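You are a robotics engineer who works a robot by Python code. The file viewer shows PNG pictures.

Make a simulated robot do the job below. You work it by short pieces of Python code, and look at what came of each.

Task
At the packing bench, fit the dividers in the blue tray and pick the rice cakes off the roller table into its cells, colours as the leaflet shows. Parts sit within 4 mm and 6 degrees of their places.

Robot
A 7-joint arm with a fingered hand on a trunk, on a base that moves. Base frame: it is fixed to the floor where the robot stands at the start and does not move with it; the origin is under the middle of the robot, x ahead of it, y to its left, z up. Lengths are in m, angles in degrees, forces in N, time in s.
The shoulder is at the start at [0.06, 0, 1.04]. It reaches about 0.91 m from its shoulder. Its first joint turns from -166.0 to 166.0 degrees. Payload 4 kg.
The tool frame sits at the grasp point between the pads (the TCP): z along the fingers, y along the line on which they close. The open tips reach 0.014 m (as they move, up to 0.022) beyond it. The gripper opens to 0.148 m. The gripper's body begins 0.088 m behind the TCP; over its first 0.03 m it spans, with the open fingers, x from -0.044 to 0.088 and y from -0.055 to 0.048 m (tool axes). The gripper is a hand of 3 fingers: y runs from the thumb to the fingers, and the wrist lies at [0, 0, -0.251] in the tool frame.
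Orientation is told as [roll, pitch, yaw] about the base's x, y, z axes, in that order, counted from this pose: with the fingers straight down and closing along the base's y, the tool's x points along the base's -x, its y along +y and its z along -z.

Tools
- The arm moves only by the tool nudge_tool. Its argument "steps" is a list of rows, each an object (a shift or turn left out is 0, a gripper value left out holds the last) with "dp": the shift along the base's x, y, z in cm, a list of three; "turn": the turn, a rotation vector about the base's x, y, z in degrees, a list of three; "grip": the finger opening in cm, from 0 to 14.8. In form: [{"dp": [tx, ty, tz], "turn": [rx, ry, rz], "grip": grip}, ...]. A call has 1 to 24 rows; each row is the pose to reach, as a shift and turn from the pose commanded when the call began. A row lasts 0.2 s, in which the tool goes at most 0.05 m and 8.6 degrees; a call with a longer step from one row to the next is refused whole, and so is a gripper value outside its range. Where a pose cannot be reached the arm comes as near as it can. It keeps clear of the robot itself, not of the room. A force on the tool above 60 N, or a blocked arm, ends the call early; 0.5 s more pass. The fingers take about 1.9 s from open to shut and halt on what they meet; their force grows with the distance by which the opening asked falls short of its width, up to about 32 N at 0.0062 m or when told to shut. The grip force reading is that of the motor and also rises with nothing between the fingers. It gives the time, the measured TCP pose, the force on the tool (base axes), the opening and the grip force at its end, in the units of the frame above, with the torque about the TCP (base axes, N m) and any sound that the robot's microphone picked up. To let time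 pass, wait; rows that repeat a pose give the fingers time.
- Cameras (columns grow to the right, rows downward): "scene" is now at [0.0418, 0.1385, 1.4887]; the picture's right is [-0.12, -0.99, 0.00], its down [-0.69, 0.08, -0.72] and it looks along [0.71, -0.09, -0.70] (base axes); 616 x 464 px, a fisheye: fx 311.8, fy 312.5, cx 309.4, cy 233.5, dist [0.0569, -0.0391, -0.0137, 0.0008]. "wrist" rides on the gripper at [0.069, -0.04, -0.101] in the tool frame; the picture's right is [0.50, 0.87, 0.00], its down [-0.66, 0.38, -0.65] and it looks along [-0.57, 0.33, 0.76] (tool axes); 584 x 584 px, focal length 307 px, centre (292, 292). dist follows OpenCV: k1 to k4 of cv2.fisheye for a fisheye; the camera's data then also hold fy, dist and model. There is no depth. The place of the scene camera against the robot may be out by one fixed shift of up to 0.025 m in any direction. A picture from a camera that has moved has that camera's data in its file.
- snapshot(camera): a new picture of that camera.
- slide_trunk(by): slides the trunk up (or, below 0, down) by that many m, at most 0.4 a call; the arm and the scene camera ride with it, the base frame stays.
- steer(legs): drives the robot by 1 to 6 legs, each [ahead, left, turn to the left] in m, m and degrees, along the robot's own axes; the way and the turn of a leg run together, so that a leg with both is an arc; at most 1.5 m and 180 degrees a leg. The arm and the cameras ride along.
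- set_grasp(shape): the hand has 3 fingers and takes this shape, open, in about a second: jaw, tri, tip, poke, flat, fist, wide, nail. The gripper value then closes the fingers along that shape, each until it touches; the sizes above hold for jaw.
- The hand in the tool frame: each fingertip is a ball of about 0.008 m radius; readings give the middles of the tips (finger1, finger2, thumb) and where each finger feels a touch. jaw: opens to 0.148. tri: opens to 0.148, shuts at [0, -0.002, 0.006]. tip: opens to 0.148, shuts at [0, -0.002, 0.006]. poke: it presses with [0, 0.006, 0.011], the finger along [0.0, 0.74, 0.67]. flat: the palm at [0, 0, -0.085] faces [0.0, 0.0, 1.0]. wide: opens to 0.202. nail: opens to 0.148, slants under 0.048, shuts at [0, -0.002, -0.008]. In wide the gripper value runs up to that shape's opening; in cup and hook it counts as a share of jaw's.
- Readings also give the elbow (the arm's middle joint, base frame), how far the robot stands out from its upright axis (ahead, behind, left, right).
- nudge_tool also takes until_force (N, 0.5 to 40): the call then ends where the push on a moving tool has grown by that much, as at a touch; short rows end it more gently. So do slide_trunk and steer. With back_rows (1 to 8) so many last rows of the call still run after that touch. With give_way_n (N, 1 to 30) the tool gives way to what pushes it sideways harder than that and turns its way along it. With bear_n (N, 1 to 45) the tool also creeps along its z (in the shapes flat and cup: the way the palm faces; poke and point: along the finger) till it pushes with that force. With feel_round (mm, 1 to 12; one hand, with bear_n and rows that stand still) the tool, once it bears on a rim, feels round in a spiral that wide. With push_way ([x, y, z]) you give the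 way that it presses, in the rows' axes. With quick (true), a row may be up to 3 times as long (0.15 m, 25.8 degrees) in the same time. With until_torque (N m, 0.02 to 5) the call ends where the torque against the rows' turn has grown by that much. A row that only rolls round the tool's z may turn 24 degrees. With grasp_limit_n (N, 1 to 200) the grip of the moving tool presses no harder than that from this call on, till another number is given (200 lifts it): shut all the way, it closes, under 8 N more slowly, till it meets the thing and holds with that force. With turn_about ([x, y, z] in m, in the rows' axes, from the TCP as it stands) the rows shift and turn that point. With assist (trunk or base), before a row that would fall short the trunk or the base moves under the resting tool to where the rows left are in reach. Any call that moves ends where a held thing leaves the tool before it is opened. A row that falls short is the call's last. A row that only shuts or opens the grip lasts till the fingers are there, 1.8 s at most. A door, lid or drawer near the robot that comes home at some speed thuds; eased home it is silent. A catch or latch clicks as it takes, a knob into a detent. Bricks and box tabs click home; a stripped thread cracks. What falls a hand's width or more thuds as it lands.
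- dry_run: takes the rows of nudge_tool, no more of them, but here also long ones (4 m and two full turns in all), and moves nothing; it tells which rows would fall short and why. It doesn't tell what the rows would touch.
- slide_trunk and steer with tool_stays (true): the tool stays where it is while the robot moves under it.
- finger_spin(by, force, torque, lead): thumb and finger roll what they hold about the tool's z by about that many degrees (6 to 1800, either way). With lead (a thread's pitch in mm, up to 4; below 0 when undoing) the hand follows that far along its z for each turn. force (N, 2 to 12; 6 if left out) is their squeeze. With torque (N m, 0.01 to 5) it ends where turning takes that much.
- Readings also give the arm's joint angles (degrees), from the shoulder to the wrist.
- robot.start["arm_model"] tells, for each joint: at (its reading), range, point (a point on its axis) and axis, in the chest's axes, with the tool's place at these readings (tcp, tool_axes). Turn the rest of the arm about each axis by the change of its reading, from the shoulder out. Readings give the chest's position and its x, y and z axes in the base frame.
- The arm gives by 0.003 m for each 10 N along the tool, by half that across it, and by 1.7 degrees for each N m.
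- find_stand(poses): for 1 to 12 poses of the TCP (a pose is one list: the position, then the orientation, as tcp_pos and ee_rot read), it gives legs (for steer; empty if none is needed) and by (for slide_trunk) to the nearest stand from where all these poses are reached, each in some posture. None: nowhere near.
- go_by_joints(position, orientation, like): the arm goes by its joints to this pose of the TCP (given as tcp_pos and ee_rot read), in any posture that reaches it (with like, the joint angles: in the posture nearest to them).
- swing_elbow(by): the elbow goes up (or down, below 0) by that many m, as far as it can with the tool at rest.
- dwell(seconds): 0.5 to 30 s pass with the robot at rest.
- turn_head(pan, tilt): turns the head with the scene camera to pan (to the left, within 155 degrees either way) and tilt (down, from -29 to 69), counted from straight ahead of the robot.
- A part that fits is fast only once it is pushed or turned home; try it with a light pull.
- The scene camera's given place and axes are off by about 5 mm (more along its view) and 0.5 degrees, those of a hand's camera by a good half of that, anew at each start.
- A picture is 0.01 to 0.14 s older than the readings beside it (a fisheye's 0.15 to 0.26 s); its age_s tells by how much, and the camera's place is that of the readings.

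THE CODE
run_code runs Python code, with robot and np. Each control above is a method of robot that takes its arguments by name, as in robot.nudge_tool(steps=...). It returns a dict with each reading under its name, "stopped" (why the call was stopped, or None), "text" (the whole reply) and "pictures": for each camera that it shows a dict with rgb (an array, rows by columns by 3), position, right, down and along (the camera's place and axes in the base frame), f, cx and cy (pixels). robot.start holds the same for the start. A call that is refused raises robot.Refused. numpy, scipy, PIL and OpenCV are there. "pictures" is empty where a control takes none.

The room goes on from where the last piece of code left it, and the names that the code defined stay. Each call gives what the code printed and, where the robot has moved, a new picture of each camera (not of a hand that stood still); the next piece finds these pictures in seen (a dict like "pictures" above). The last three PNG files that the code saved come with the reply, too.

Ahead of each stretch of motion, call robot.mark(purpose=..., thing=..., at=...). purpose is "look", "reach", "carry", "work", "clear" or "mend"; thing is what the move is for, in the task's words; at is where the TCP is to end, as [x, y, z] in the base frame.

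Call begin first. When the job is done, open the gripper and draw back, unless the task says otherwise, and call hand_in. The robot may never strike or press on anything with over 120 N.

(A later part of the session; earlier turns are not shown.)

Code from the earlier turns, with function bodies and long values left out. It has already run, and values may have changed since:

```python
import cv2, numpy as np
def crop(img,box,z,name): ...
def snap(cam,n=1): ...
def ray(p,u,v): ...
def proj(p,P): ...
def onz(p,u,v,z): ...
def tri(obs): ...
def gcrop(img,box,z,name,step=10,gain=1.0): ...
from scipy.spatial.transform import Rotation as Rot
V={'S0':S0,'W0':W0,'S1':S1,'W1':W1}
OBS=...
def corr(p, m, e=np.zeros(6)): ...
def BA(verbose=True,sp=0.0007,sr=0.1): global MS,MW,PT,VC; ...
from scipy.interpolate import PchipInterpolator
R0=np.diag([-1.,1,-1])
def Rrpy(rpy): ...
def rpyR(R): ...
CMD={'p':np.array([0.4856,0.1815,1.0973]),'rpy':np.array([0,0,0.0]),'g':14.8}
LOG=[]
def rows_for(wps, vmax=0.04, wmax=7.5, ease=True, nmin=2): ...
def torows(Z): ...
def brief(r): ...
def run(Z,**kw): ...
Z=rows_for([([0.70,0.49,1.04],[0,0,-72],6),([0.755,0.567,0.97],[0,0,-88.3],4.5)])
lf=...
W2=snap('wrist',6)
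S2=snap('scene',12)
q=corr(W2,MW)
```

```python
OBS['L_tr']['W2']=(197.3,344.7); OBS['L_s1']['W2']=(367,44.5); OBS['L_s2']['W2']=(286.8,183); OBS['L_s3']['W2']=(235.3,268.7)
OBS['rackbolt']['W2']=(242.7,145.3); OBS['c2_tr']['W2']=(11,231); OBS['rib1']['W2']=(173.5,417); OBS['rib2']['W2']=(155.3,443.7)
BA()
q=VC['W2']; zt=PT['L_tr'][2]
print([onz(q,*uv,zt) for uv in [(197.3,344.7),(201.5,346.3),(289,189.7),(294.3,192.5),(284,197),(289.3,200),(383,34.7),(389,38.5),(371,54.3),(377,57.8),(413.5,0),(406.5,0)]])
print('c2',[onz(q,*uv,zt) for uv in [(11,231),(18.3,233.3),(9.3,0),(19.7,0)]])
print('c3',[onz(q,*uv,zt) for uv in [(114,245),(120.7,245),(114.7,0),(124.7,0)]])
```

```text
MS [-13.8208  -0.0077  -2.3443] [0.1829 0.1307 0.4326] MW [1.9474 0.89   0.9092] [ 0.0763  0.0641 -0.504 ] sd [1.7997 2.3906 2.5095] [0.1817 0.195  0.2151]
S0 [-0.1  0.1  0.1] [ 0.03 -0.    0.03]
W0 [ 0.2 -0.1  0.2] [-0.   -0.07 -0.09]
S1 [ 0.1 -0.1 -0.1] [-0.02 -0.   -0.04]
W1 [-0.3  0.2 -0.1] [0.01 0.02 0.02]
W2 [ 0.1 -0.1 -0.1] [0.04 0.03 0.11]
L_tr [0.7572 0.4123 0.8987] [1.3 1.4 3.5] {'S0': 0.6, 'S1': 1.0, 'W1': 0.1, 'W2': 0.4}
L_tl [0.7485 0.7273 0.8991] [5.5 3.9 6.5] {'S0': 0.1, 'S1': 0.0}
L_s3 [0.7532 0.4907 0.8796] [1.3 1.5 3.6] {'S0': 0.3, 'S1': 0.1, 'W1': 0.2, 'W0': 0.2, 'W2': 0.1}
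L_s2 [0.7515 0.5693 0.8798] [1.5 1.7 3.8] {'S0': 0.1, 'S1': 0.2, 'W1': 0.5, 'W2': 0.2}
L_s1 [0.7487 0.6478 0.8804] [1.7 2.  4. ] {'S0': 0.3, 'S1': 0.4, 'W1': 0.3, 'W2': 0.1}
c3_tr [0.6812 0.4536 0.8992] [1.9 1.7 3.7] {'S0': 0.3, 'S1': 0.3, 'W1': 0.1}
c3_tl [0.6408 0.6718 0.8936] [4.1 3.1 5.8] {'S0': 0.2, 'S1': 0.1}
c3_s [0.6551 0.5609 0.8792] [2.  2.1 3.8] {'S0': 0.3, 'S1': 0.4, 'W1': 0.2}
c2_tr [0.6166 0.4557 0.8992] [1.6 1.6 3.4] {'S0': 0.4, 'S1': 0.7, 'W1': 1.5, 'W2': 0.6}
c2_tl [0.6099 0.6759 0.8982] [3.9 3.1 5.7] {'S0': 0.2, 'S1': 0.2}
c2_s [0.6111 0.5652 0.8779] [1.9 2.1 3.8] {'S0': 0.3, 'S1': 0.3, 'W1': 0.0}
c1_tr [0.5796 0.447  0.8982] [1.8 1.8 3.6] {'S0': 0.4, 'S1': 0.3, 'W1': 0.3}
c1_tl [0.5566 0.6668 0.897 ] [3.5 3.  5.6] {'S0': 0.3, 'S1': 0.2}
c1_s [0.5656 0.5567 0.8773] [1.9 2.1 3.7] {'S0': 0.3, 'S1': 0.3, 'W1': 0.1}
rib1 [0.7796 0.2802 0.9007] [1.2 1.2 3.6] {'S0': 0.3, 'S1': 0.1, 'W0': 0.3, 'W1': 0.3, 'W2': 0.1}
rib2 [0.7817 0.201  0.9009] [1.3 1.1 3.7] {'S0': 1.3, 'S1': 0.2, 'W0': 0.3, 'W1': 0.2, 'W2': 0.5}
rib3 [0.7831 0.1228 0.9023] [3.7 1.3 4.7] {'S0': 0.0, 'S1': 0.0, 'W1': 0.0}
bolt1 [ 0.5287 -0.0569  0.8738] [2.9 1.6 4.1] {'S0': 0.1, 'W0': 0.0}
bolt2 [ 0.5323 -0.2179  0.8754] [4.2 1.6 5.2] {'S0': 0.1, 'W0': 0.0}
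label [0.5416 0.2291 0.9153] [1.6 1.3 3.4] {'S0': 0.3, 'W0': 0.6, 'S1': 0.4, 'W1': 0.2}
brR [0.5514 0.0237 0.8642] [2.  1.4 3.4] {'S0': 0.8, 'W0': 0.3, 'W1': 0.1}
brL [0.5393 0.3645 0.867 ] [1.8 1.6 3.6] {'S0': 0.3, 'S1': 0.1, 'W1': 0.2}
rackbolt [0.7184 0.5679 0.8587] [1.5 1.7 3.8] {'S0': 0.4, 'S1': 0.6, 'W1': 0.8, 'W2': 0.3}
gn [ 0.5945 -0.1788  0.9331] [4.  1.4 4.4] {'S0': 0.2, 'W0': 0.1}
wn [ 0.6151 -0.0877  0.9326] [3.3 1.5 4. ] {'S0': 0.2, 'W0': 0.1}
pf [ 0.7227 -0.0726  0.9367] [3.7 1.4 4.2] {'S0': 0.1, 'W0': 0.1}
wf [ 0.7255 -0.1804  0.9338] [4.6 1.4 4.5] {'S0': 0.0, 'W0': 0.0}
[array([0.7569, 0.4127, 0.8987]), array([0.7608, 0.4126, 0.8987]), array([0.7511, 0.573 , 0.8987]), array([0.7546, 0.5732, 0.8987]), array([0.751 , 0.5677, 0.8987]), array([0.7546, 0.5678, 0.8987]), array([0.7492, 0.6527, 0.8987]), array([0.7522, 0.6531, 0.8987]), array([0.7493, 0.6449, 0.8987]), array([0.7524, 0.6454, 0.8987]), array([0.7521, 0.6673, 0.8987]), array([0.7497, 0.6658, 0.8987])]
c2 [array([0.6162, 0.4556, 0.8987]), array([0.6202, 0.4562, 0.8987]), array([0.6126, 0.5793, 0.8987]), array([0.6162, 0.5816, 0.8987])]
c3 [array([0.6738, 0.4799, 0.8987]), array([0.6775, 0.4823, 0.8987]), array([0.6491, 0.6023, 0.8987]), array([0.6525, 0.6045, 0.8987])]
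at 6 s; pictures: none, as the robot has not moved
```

```python
Z=rows_for([([0.7561,0.5703,0.93],[0,0,-88.05],4.2),([0.7561,0.5703,0.892],[0,0,-88.05],4.0)],vmax=0.025)
Z=np.vstack([Z,np.r_[Z[-1][:6],0]])
r=run(Z)
```

```text
time_s: 9.1
tcp_pos: [0.7562, 0.5689, 0.892]
ee_rot: [0.1, 0.2, -88.1]
force: [-0.5, 0.0, 0.3]
torque: [0.06, 0.0, 0.01]
width: 0.0014
grip_force: 29.5
shape: jaw
fingertips: [[0.0052, 0.0029, 0.0051], [-0.006, 0.0032, 0.0049], [0.0003, -0.0066, 0.0049]]
touch: [-, -, [-0.0009, -0.0072, 0.0036]]
joint angles: [-48.7, 53.7, -46.5, 70.2, 38.2, 71.1, 0.6]
elbow: [0.4421, 0.5332, 1.2192]
joints allow a turn about the tool's z of: [180.0, -220.0]
trunk travel left (down, up): [-0.475, 0.115]
robot x, y, heading: [0.1756, 0.3326, -0.1]
stands out: [0.632, 0.346, 0.328, 0.321]
chest position: [0.1717, 0.3358, 1.0403]
chest axes: [[1.0, -0.0014, -0.0001], [0.0014, 1.0, -0.0002], [0.0001, 0.0002, 1.0]]
head pan, tilt: [-7.0, 44.1]
CMD {'p': array([0.7561, 0.5703, 0.892 ]), 'rpy': array([  0.  ,   0.  , -88.05]), 'g': 0.0}
at 9 s; pictures: scene, wrist
```

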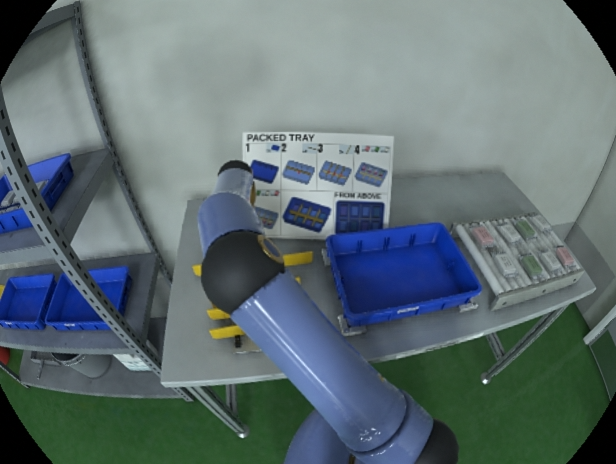

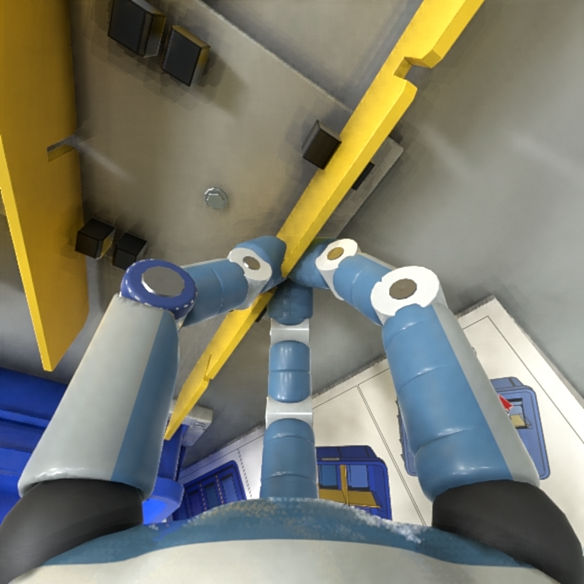

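```python
W3=snap('wrist',6); V['W3']=W3
print({a:b for a,b in W3.items() if a not in('rgb','f32')})
gcrop(W3['rgb'],(220,200,380,350),7,'a.png',gain=1.3)
gcrop(W3['rgb'],(340,0,500,160),6,'b.png')
gcrop(W3['rgb'],(130,310,270,520),5,'c.png',gain=1.3)
q=corr(W3,MW)
for n in ['L_tr','L_s1','L_s2','L_s3','rackbolt','c3_tr']: print(n,proj(q,PT[n]).round(1),end='; ')
```

```text
{'position': array([0.7153, 0.6369, 0.9931]), 'right': array([0.849 , 0.5284, 0.0031]), 'down': array([ 0.3986, -0.6442,  0.6528]), 'along': array([ 0.3469, -0.5529, -0.7576]), 'f': 307.1, 'cx': 292.0, 'cy': 292.0, 'age_s': 0.015}
L_tr [165.  436.6]; L_s1 [402.2  61. ]; L_s2 [275.4 253.9]; L_s3 [209.9 350.6]; rackbolt [213.3 197.7]; c3_tr [ 44.4 371.6];
at 9 s; pictures: a.png, b.png, c.png
```

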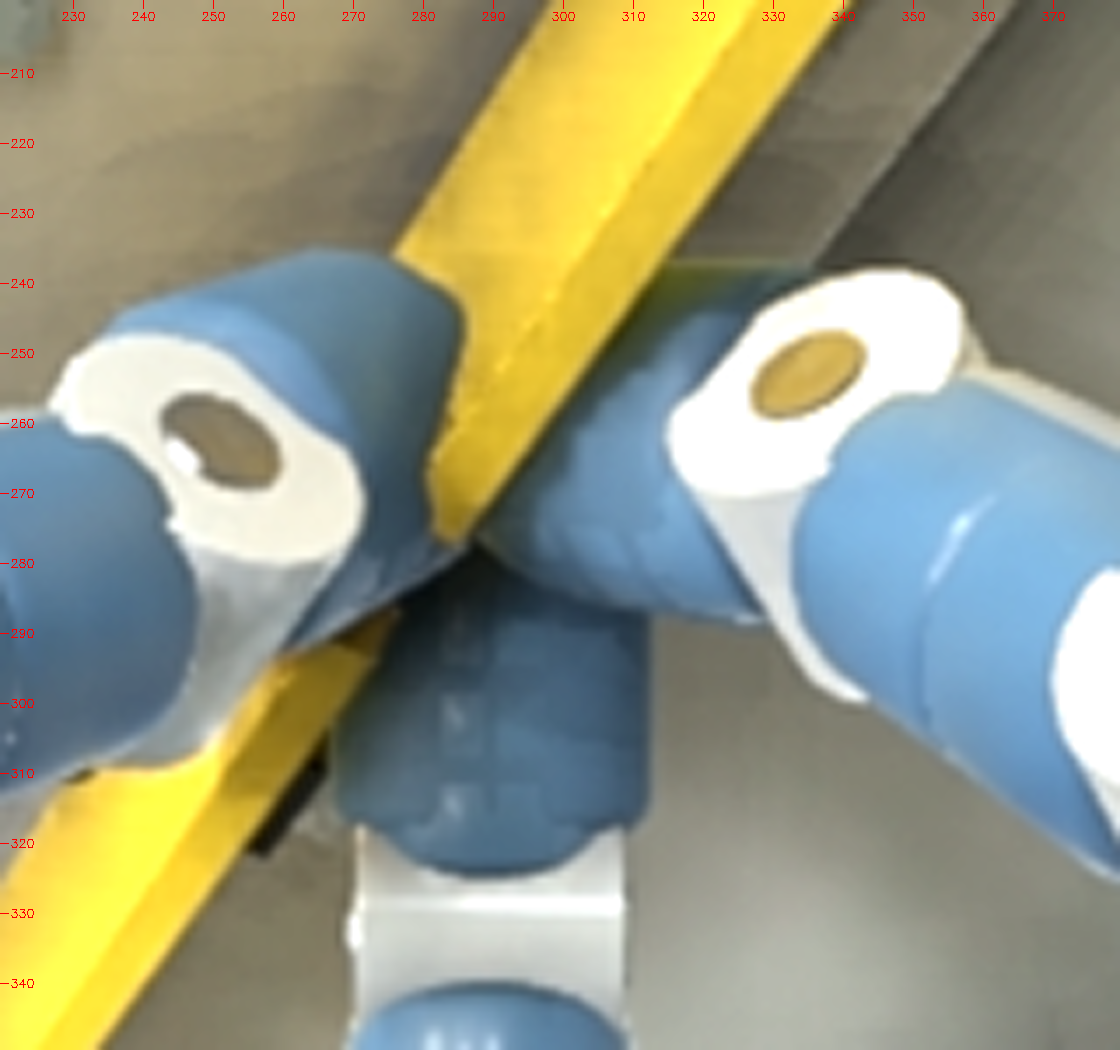

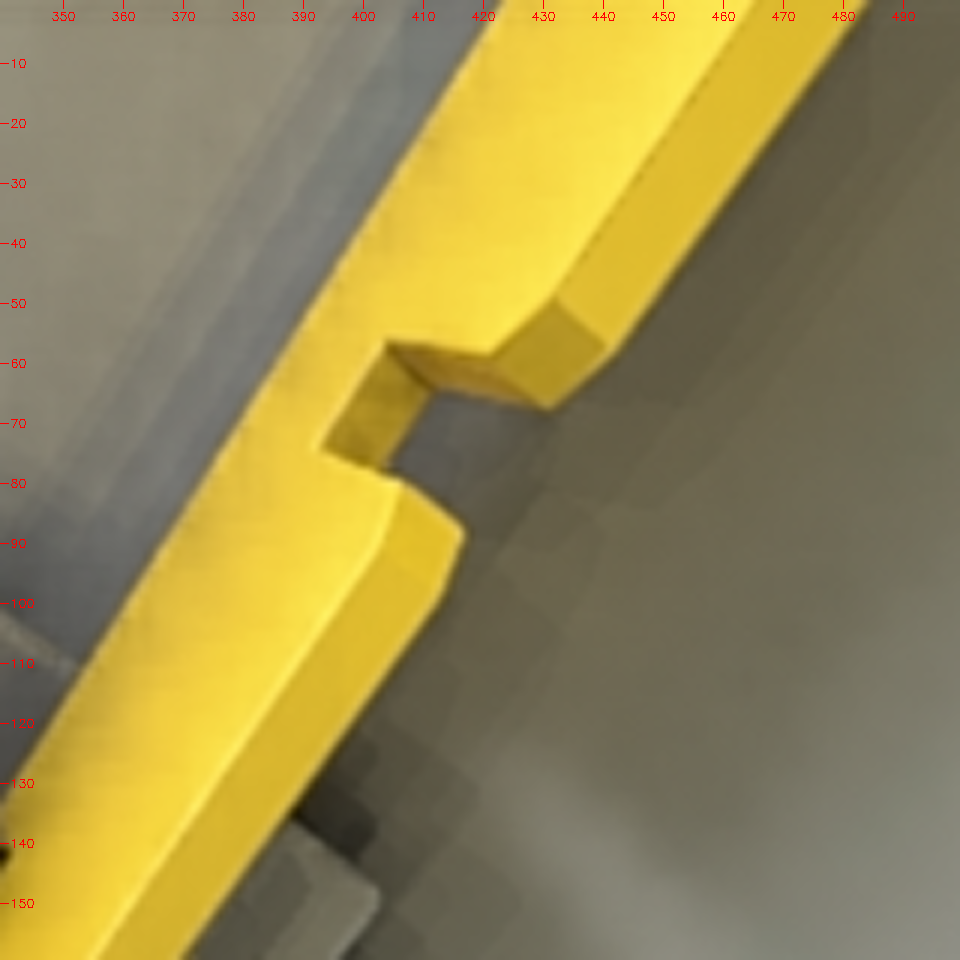

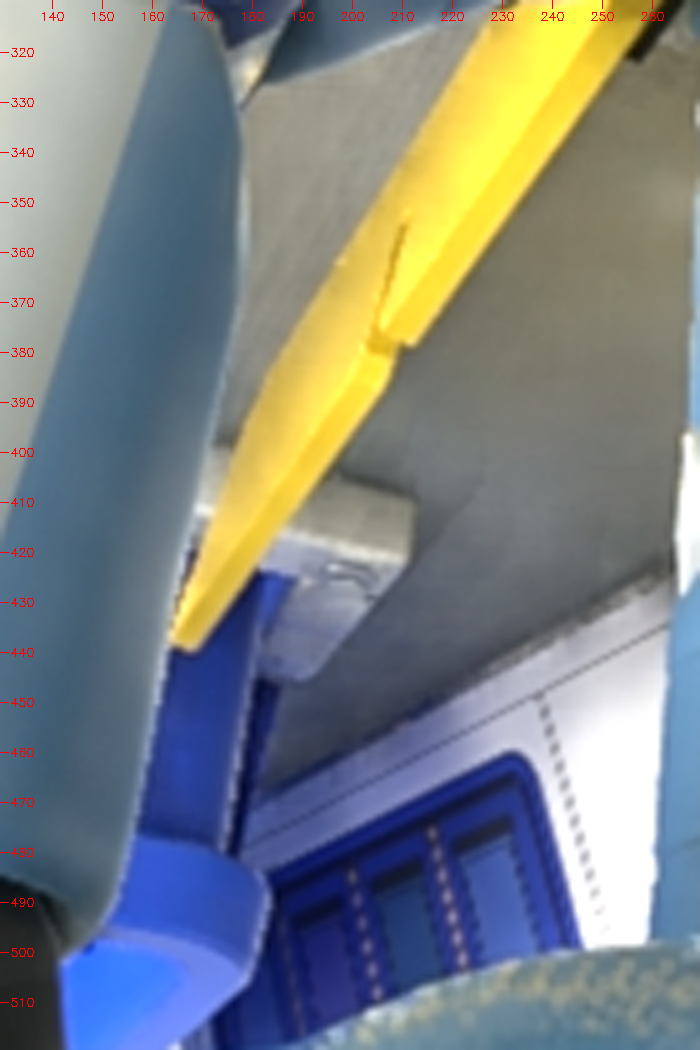

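```python
robot.mark(purpose='carry',thing='long divider',at=[0.67,0.197,0.892])
Z=rows_for([([0.7561,0.5703,0.902],[0,0,-88.05],0)],vmax=0.006,ease=False)
r=run(Z)
W4=snap('wrist',4)
gcrop(W4['rgb'],(220,200,380,350),7,'a.png',gain=1.3)
gcrop(W4['rgb'],(340,0,500,160),6,'b.png')
gcrop(W4['rgb'],(130,310,270,520),5,'c.png',gain=1.3)
```

```text
time_s: 10.0
tcp_pos: [0.7557, 0.5701, 0.9035]
ee_rot: [0.1, 0.2, -88.1]
force: [-0.6, 0.1, -0.3]
torque: [-0.02, -0.05, 0.02]
width: 0.0014
grip_force: 22.7
shape: jaw
fingertips: [[0.0052, 0.0029, 0.0051], [-0.0054, 0.0035, 0.0051], [0.0001, -0.0052, 0.0039]]
touch: [-, -, [-0.0002, -0.0056, 0.0041]]
joint angles: [-48.7, 52.9, -46.7, 69.6, 37.6, 72.4, 1.0]
elbow: [0.4416, 0.528, 1.2245]
joints allow a turn about the tool's z of: [180.0, -210.0]
trunk travel left (down, up): [-0.475, 0.115]
robot x, y, heading: [0.1756, 0.3326, -0.1]
stands out: [0.632, 0.346, 0.328, 0.321]
chest position: [0.1717, 0.3358, 1.0403]
chest axes: [[1.0, -0.0014, -0.0001], [0.0014, 1.0, -0.0002], [0.0001, 0.0002, 1.0]]
head pan, tilt: [-7.0, 44.1]
CMD {'p': array([0.7561, 0.5703, 0.902 ]), 'rpy': array([  0.  ,   0.  , -88.05]), 'g': 0.0}
at 10 s; pictures: scene, wrist, a.png, b.png, c.png
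```

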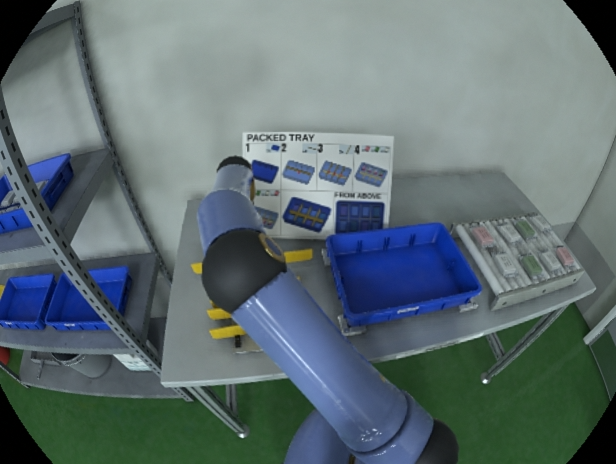

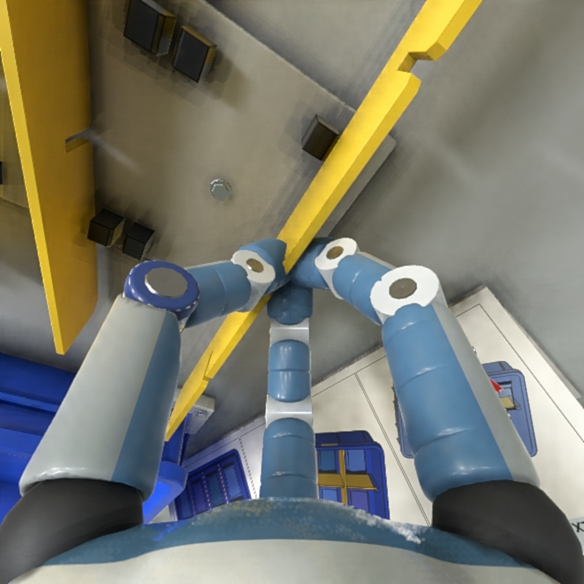

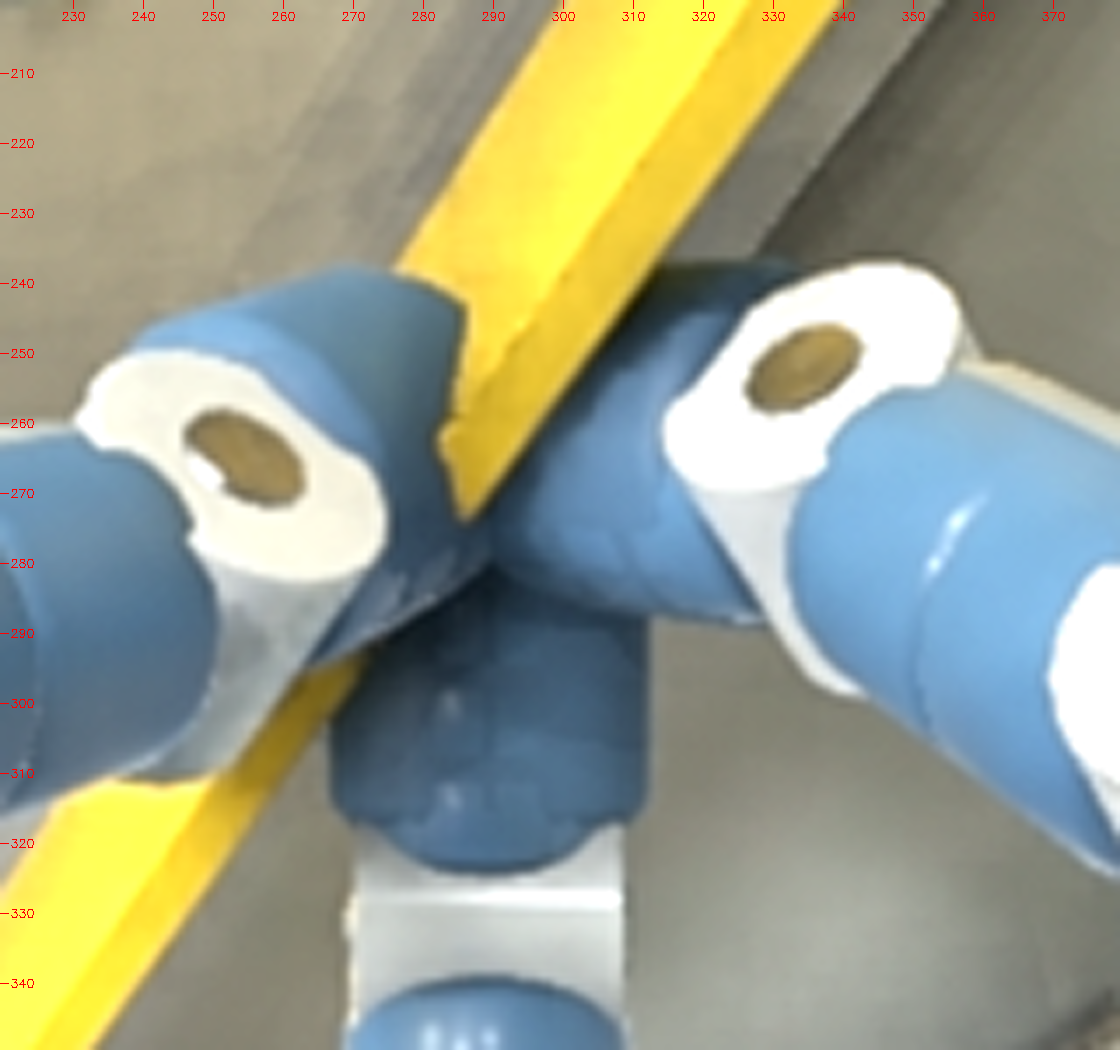

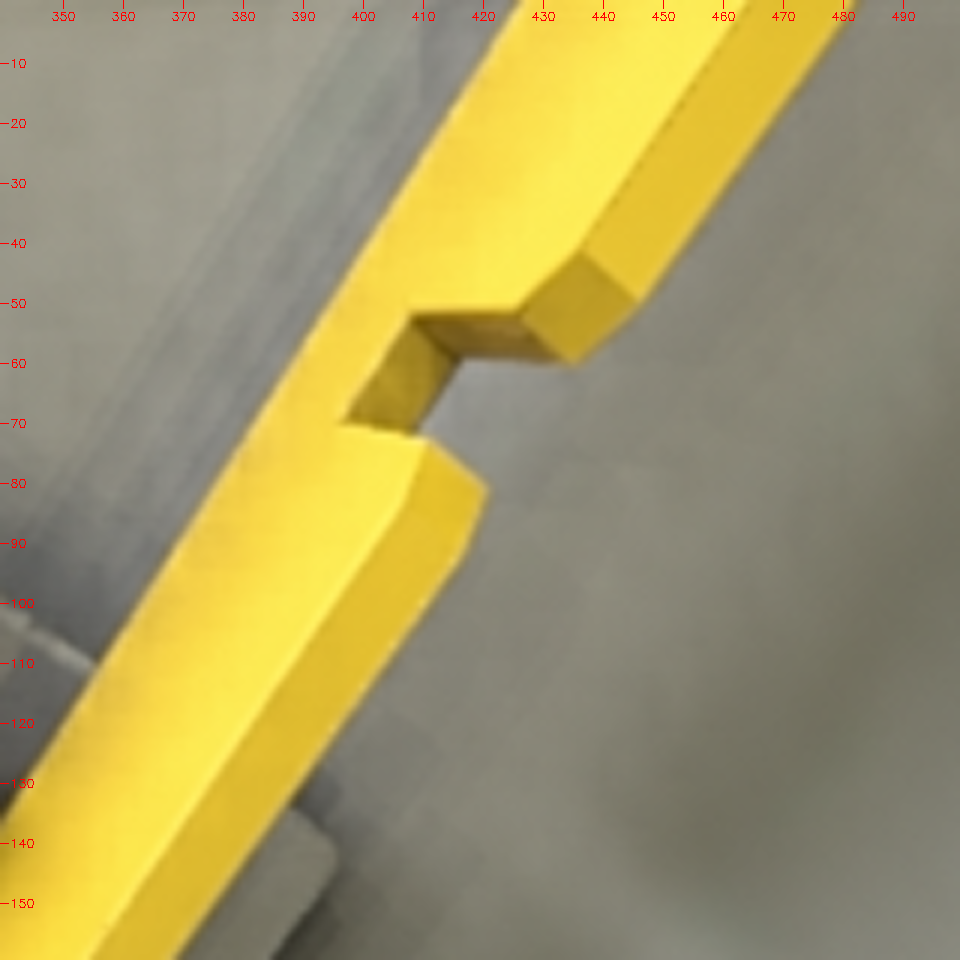

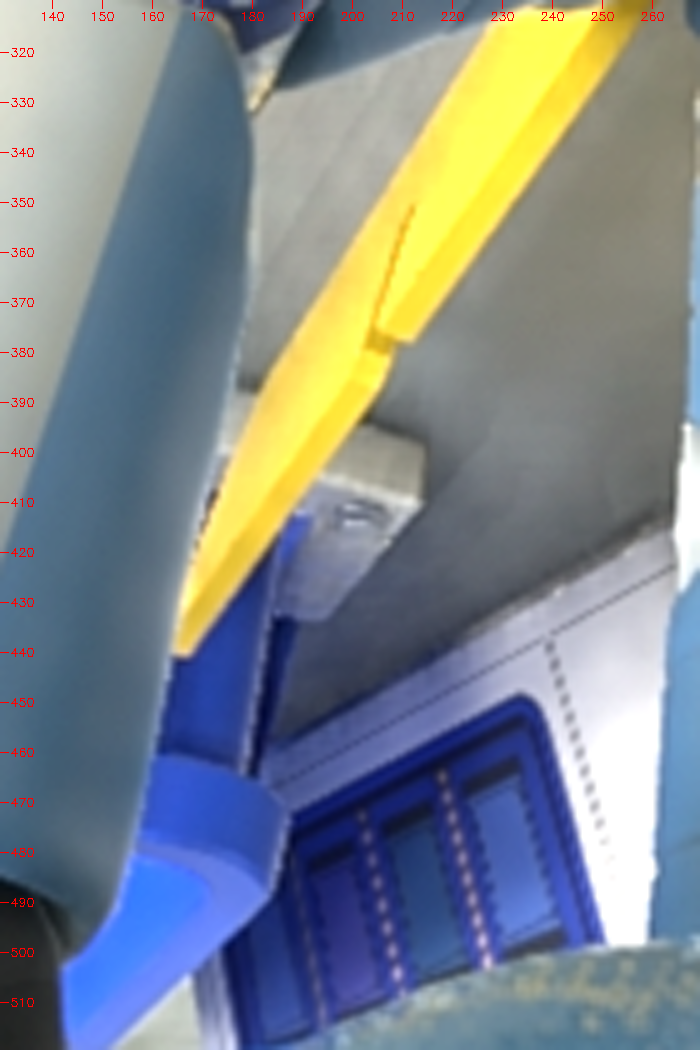

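```python
robot.mark(purpose='mend',thing='long divider',at=[0.7567,0.5525,0.890])
o=[0,0,-88.05]
Z=np.array([np.r_[0.7561,0.5703,0.896,o,0],np.r_[0.7561,0.5703,0.892,o,0],np.r_[0.7561,0.5703,0.892,o,3.2],np.r_[0.7564,0.561,0.891,o,3.2],np.r_[0.7567,0.5525,0.890,o,3.2]])
r=run(Z)
```

```text
time_s: 12.4
tcp_pos: [0.7564, 0.5513, 0.8906]
ee_rot: [0.1, 0.2, -88.1]
force: [0.1, 1.0, 0.1]
torque: [0.0, 0.0, 0.02]
width: 0.0319
grip_force: 0.0
shape: jaw
fingertips: [[0.0199, 0.0119, 0.0065], [-0.0199, 0.0111, 0.0049], [-0.0001, -0.0254, 0.0057]]
joint angles: [-47.5, 52.5, -46.0, 72.7, 37.6, 69.7, -1.5]
elbow: [0.4422, 0.5261, 1.2254]
joints allow a turn about the tool's z of: [180.0, -220.0]
trunk travel left (down, up): [-0.475, 0.115]
robot x, y, heading: [0.1755, 0.3326, -0.1]
stands out: [0.633, 0.346, 0.327, 0.321]
chest position: [0.1716, 0.3358, 1.0403]
chest axes: [[1.0, -0.0013, -0.0002], [0.0013, 1.0, -0.0001], [0.0002, 0.0001, 1.0]]
head pan, tilt: [-7.0, 44.1]
CMD {'p': array([0.7567, 0.5525, 0.89  ]), 'rpy': array([  0.  ,   0.  , -88.05]), 'g': 3.2}
at 12 s; pictures: scene, wrist
```

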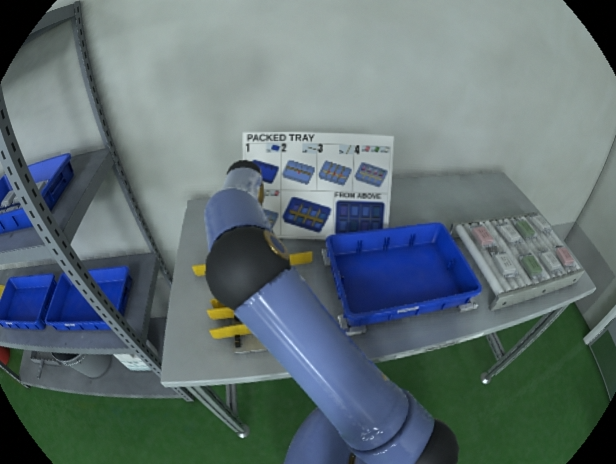

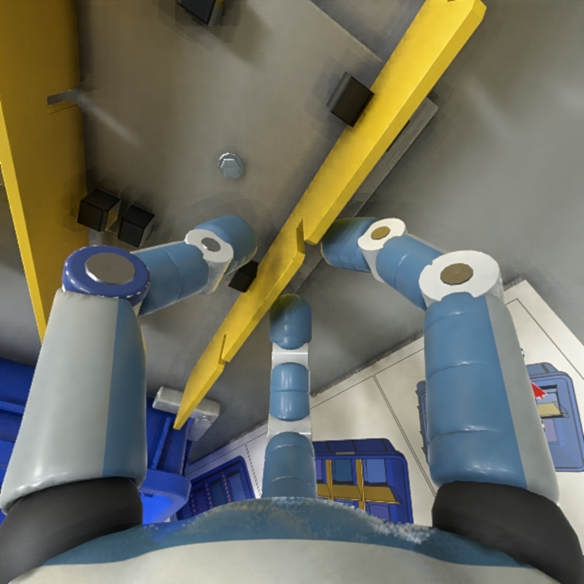

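```python
W5=snap('wrist',4); V['W5']=W5
Z=np.array([np.r_[0.7567,0.551,0.890,o,0]])
r=run(Z)
W6=snap('wrist',4)
gcrop(W6['rgb'],(220,200,380,350),7,'a.png',gain=1.3)
gcrop(W6['rgb'],(130,310,270,520),5,'c.png',gain=1.3)
```

```text
time_s: 13.1
tcp_pos: [0.7565, 0.5489, 0.8908]
ee_rot: [0.1, 0.2, -88.1]
force: [-0.2, 0.5, 0.3]
torque: [-0.03, -0.01, 0.03]
width: 0.0143
grip_force: 0.0
shape: jaw
fingertips: [[0.014, 0.0085, 0.006], [-0.0152, 0.0093, 0.0056], [0.0004, -0.0142, 0.006]]
joint angles: [-47.5, 52.4, -46.0, 72.8, 37.6, 69.7, -1.6]
elbow: [0.4438, 0.5247, 1.23]
joints allow a turn about the tool's z of: [180.0, -220.0]
trunk travel left (down, up): [-0.475, 0.115]
robot x, y, heading: [0.1756, 0.3326, -0.1]
stands out: [0.633, 0.346, 0.327, 0.321]
chest position: [0.1717, 0.3358, 1.0403]
chest axes: [[1.0, -0.0014, -0.0001], [0.0014, 1.0, -0.0002], [0.0001, 0.0002, 1.0]]
head pan, tilt: [-7.0, 44.1]
CMD {'p': array([0.7567, 0.551 , 0.89  ]), 'rpy': array([  0.  ,   0.  , -88.05]), 'g': 0.0}
at 13 s; pictures: scene, wrist, a.png, c.png
```

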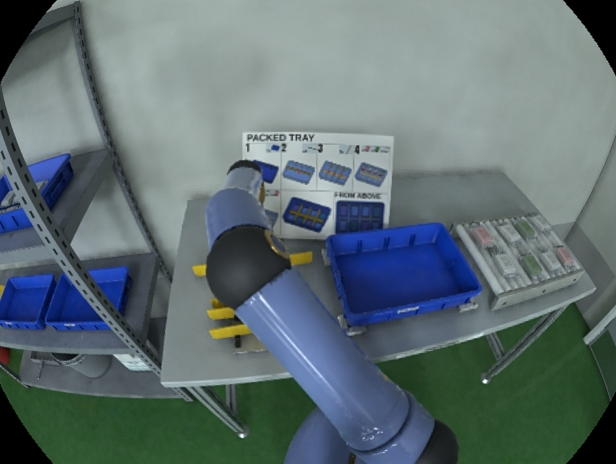

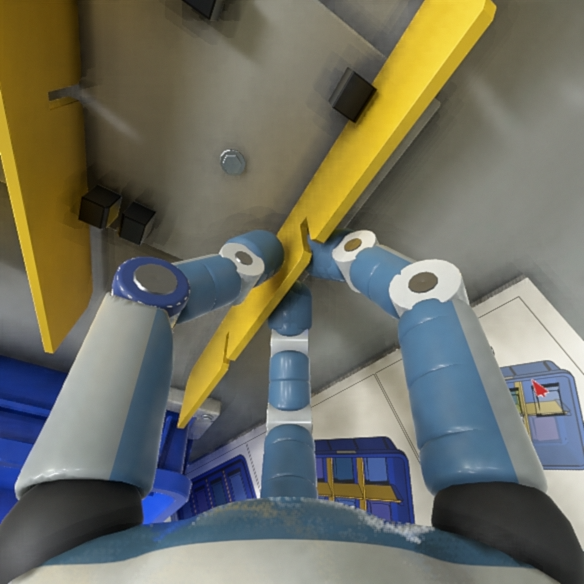

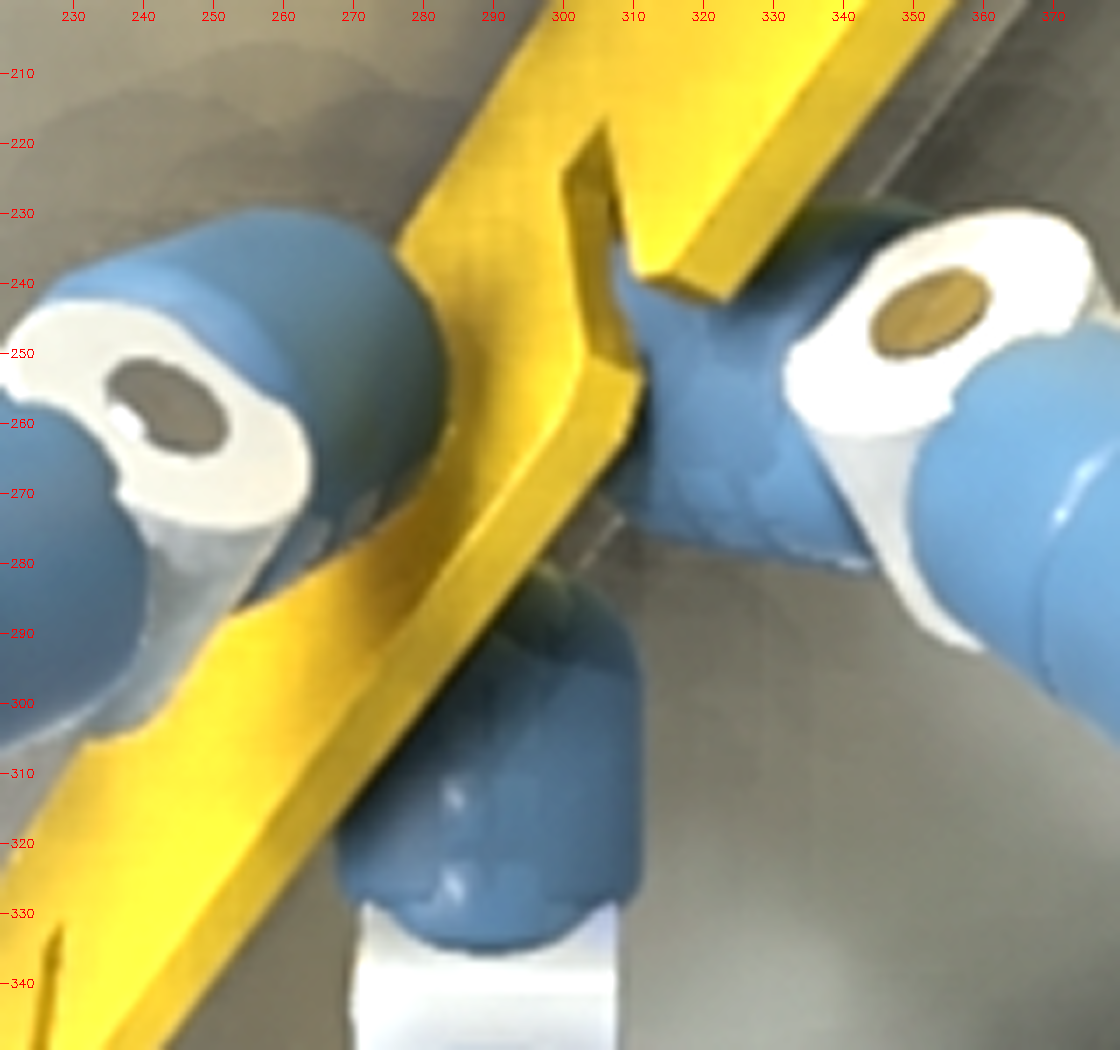

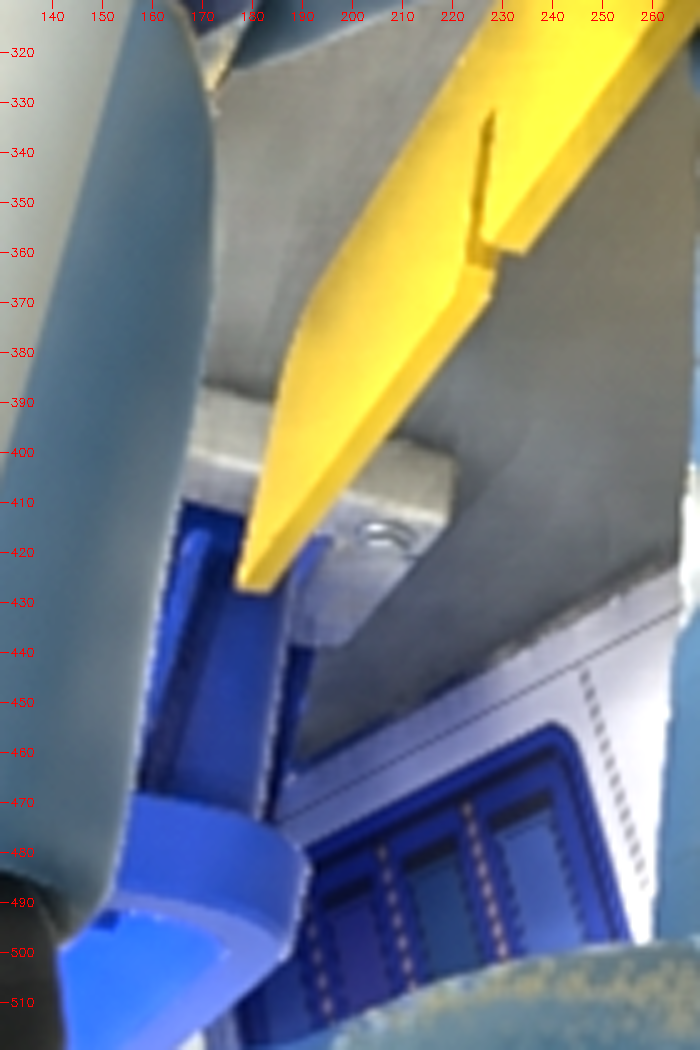

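```python
r=run(np.array([np.r_[CMD['p'],CMD['rpy'],0]]))
W6=snap('wrist',4)
gcrop(W6['rgb'],(220,200,380,350),7,'a.png',gain=1.3)
gcrop(W6['rgb'],(130,310,270,520),5,'c.png',gain=1.3)
```

```text
time_s: 14.0
tcp_pos: [0.7558, 0.5506, 0.8893]
ee_rot: [0.0, 0.2, -88.1]
force: [-3.0, -1.0, 0.9]
mean force: [-0.94, 0.07, 0.18]
torque: [0.0, 0.09, 0.04]
width: 0.0023
grip_force: 31.8
shape: jaw
fingertips: [[0.0039, 0.0047, 0.0051], [-0.0059, 0.0049, 0.0039], [0.0002, -0.008, 0.006]]
touch: [[0.0021, 0.0025, 0.004], -, [0.0007, -0.0045, 0.0058]]
joint angles: [-47.5, 52.5, -46.0, 72.9, 37.6, 69.7, -1.6]
elbow: [0.4433, 0.5232, 1.2264]
joints allow a turn about the tool's z of: [180.0, -220.0]
trunk travel left (down, up): [-0.475, 0.115]
robot x, y, heading: [0.1755, 0.3326, -0.1]
stands out: [0.632, 0.346, 0.327, 0.321]
chest position: [0.1714, 0.3358, 1.0403]
chest axes: [[1.0, -0.0013, 0.0002], [0.0013, 1.0, -0.0002], [-0.0002, 0.0002, 1.0]]
head pan, tilt: [-7.0, 44.1]
CMD {'p': array([0.7567, 0.551 , 0.89  ]), 'rpy': array([  0.  ,   0.  , -88.05]), 'g': 0.0}
at 14 s; pictures: scene, wrist, a.png, c.png
```

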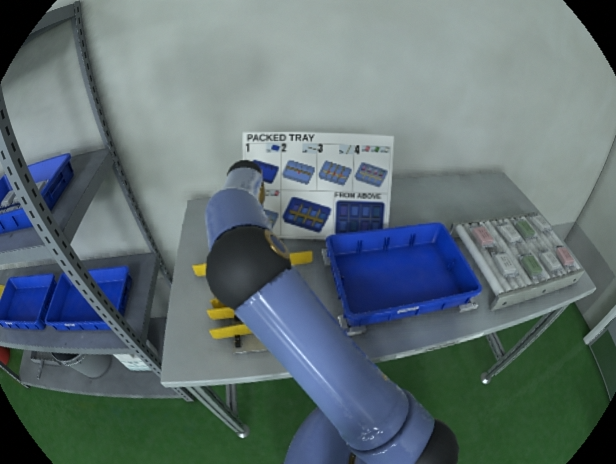

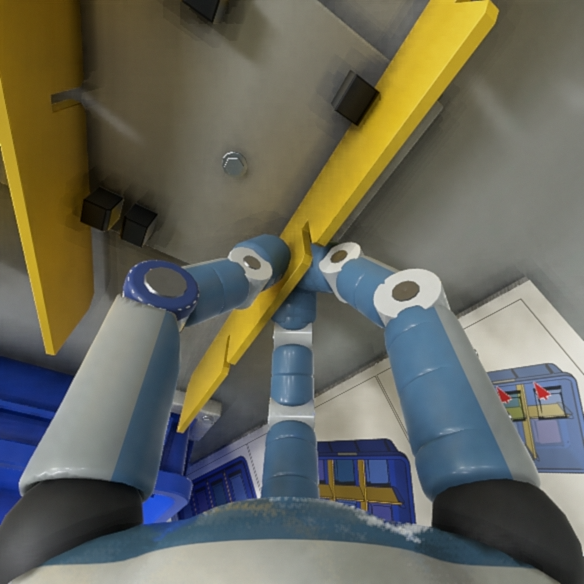

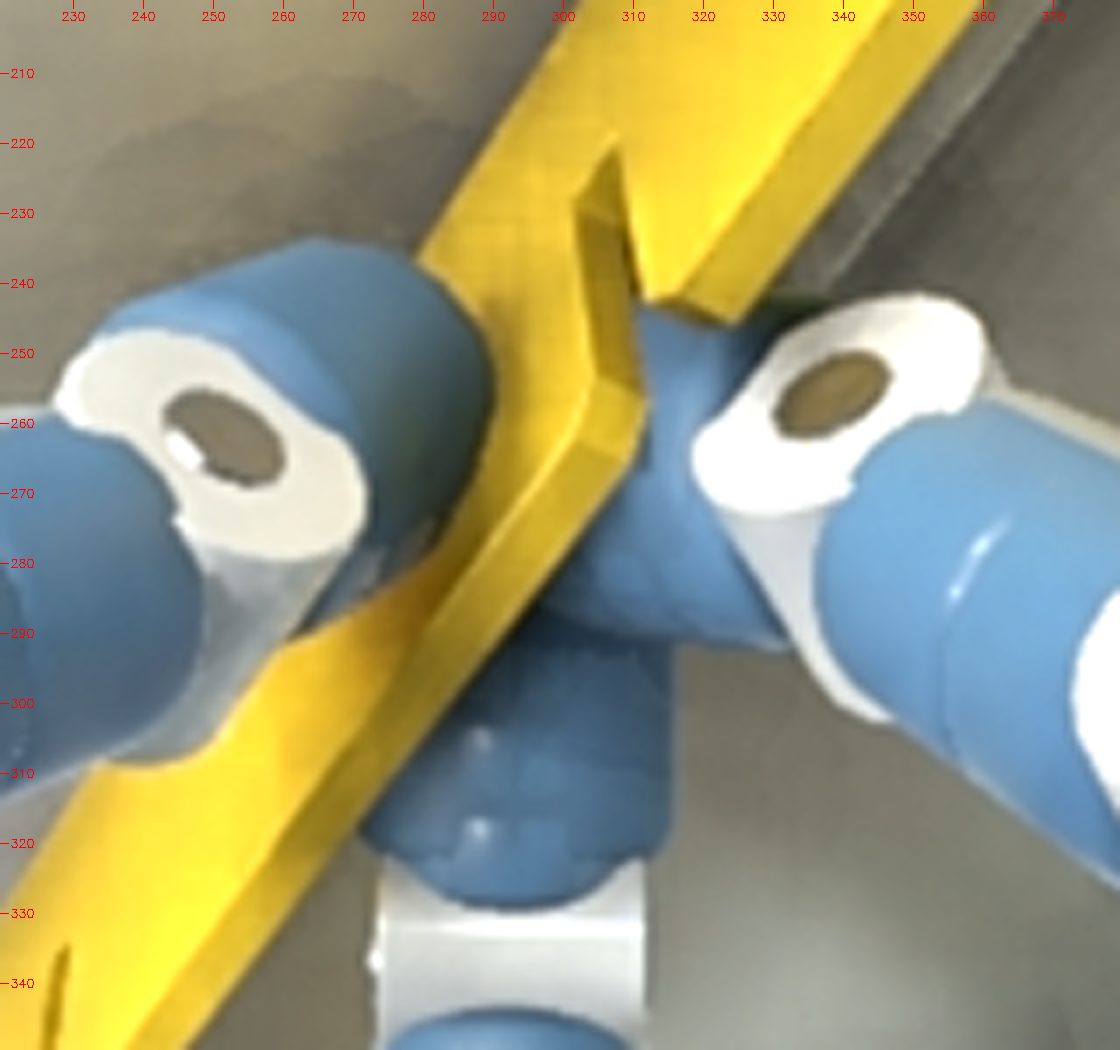

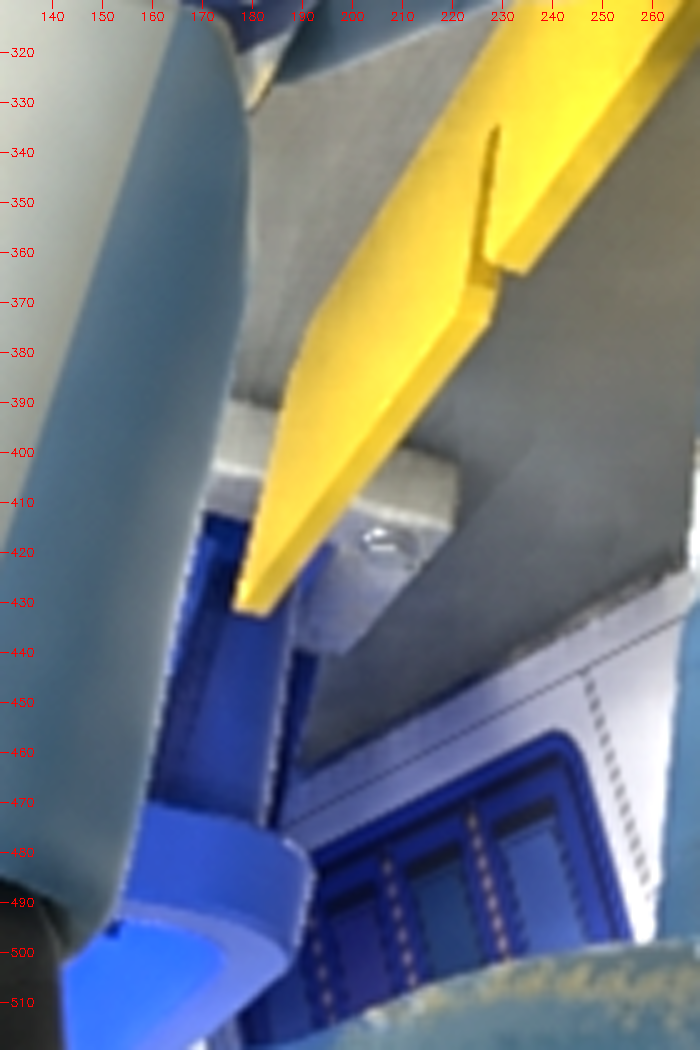

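```python
robot.mark(purpose='carry',thing='long divider',at=[0.673,0.18,0.892])
o2=[0,0,-88.5]
Z1=rows_for([([0.7555,0.551,0.915],o,0)],vmax=0.012,ease=False)
sv=dict(CMD); CMD['p']=Z1[-1][:3]
Z2=rows_for([([0.752,0.545,0.955],o,0),([0.735,0.47,0.985],o,0),([0.685,0.25,0.985],o2,0),([0.673,0.18,0.972],o2,0)],vmax=0.035)
CMD.update(sv); Z=np.vstack([Z1,Z2]); print(len(Z))
r=run(Z)
```

```text
17
time_s: 15.4
tcp_pos: [0.7545, 0.5493, 0.9205]
ee_rot: [0.1, 0.2, -88.1]
force: [0.3, -0.6, -0.9]
torque: [0.0, -0.02, -0.01]
width: 0.0
grip_force: 24.5
shape: jaw
fingertips: [[0.0065, 0.0045, 0.0062], [-0.0077, 0.0042, 0.0069], [0.0008, -0.0074, 0.0073]]
joint angles: [-47.4, 50.1, -46.3, 71.2, 35.5, 72.8, -0.3]
elbow: [0.4413, 0.5198, 1.2372]
joints allow a turn about the tool's z of: [180.0, -210.0]
trunk travel left (down, up): [-0.476, 0.114]
robot x, y, heading: [0.1756, 0.3326, -0.1]
stands out: [0.631, 0.346, 0.326, 0.321]
chest position: [0.1714, 0.3356, 1.0403]
chest axes: [[1.0, -0.0014, 0.0002], [0.0014, 1.0, 0.0], [-0.0002, 0.0, 1.0]]
head pan, tilt: [-7.0, 44.1]
stopped in row 5: the held thing left the tool; the commanded pose is now the measured one
CMD {'p': array([0.7545, 0.5493, 0.9205]), 'rpy': array([  0.1,   0.2, -88.1]), 'g': 0.0}
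at 15 s; pictures: scene, wrist
```

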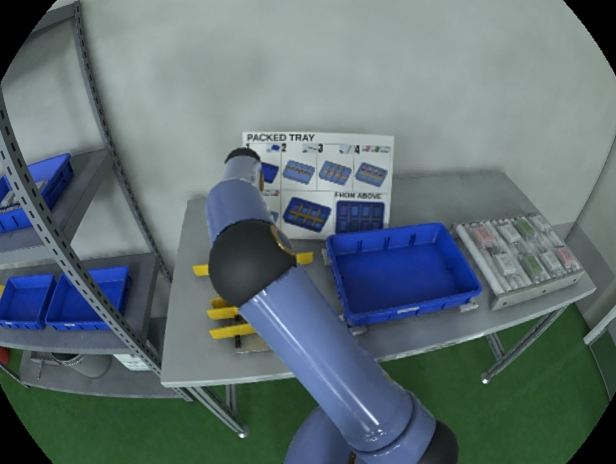

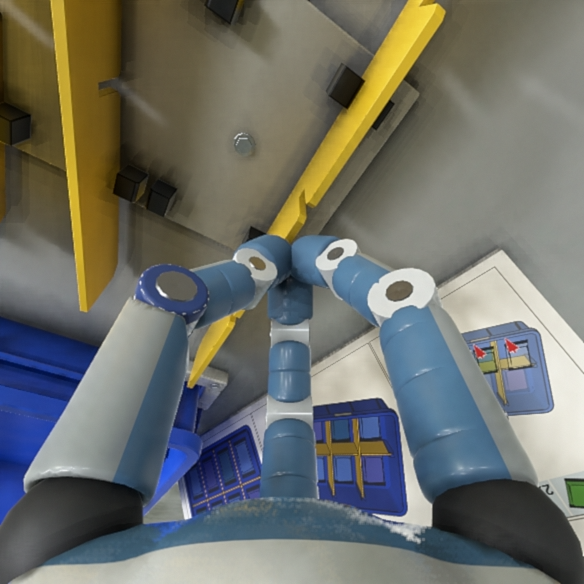

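```python
W7=snap('wrist',6); V['W7']=W7
print({a:b for a,b in W7.items() if a not in('rgb','f32')})
gcrop(W7['rgb'],(220,150,380,340),6,'a.png',gain=1.2)
gcrop(W7['rgb'],(310,0,470,160),6,'b.png')
gcrop(W7['rgb'],(160,290,280,480),5,'c.png',gain=1.3)
q=corr(W7,MW)
for n in ['L_tr','L_s1','L_s2','L_s3','rackbolt','c3_tr']: print(n,proj(q,PT[n]).round(1),end='; ')
```

```text
{'position': array([0.715 , 0.6177, 1.0206]), 'right': array([0.8495, 0.5275, 0.0028]), 'down': array([ 0.398 , -0.6445,  0.6528]), 'along': array([ 0.3462, -0.5535, -0.7575]), 'f': 307.1, 'cx': 292.0, 'cy': 292.0, 'age_s': 0.024}
L_tr [186.1 387.7]; L_s1 [423.3  -7.4]; L_s2 [299.2 192.9]; L_s3 [231.8 298.5]; rackbolt [240.5 142.8]; c3_tr [ 79.1 312.4];
at 15 s; pictures: a.png, b.png, c.png
```

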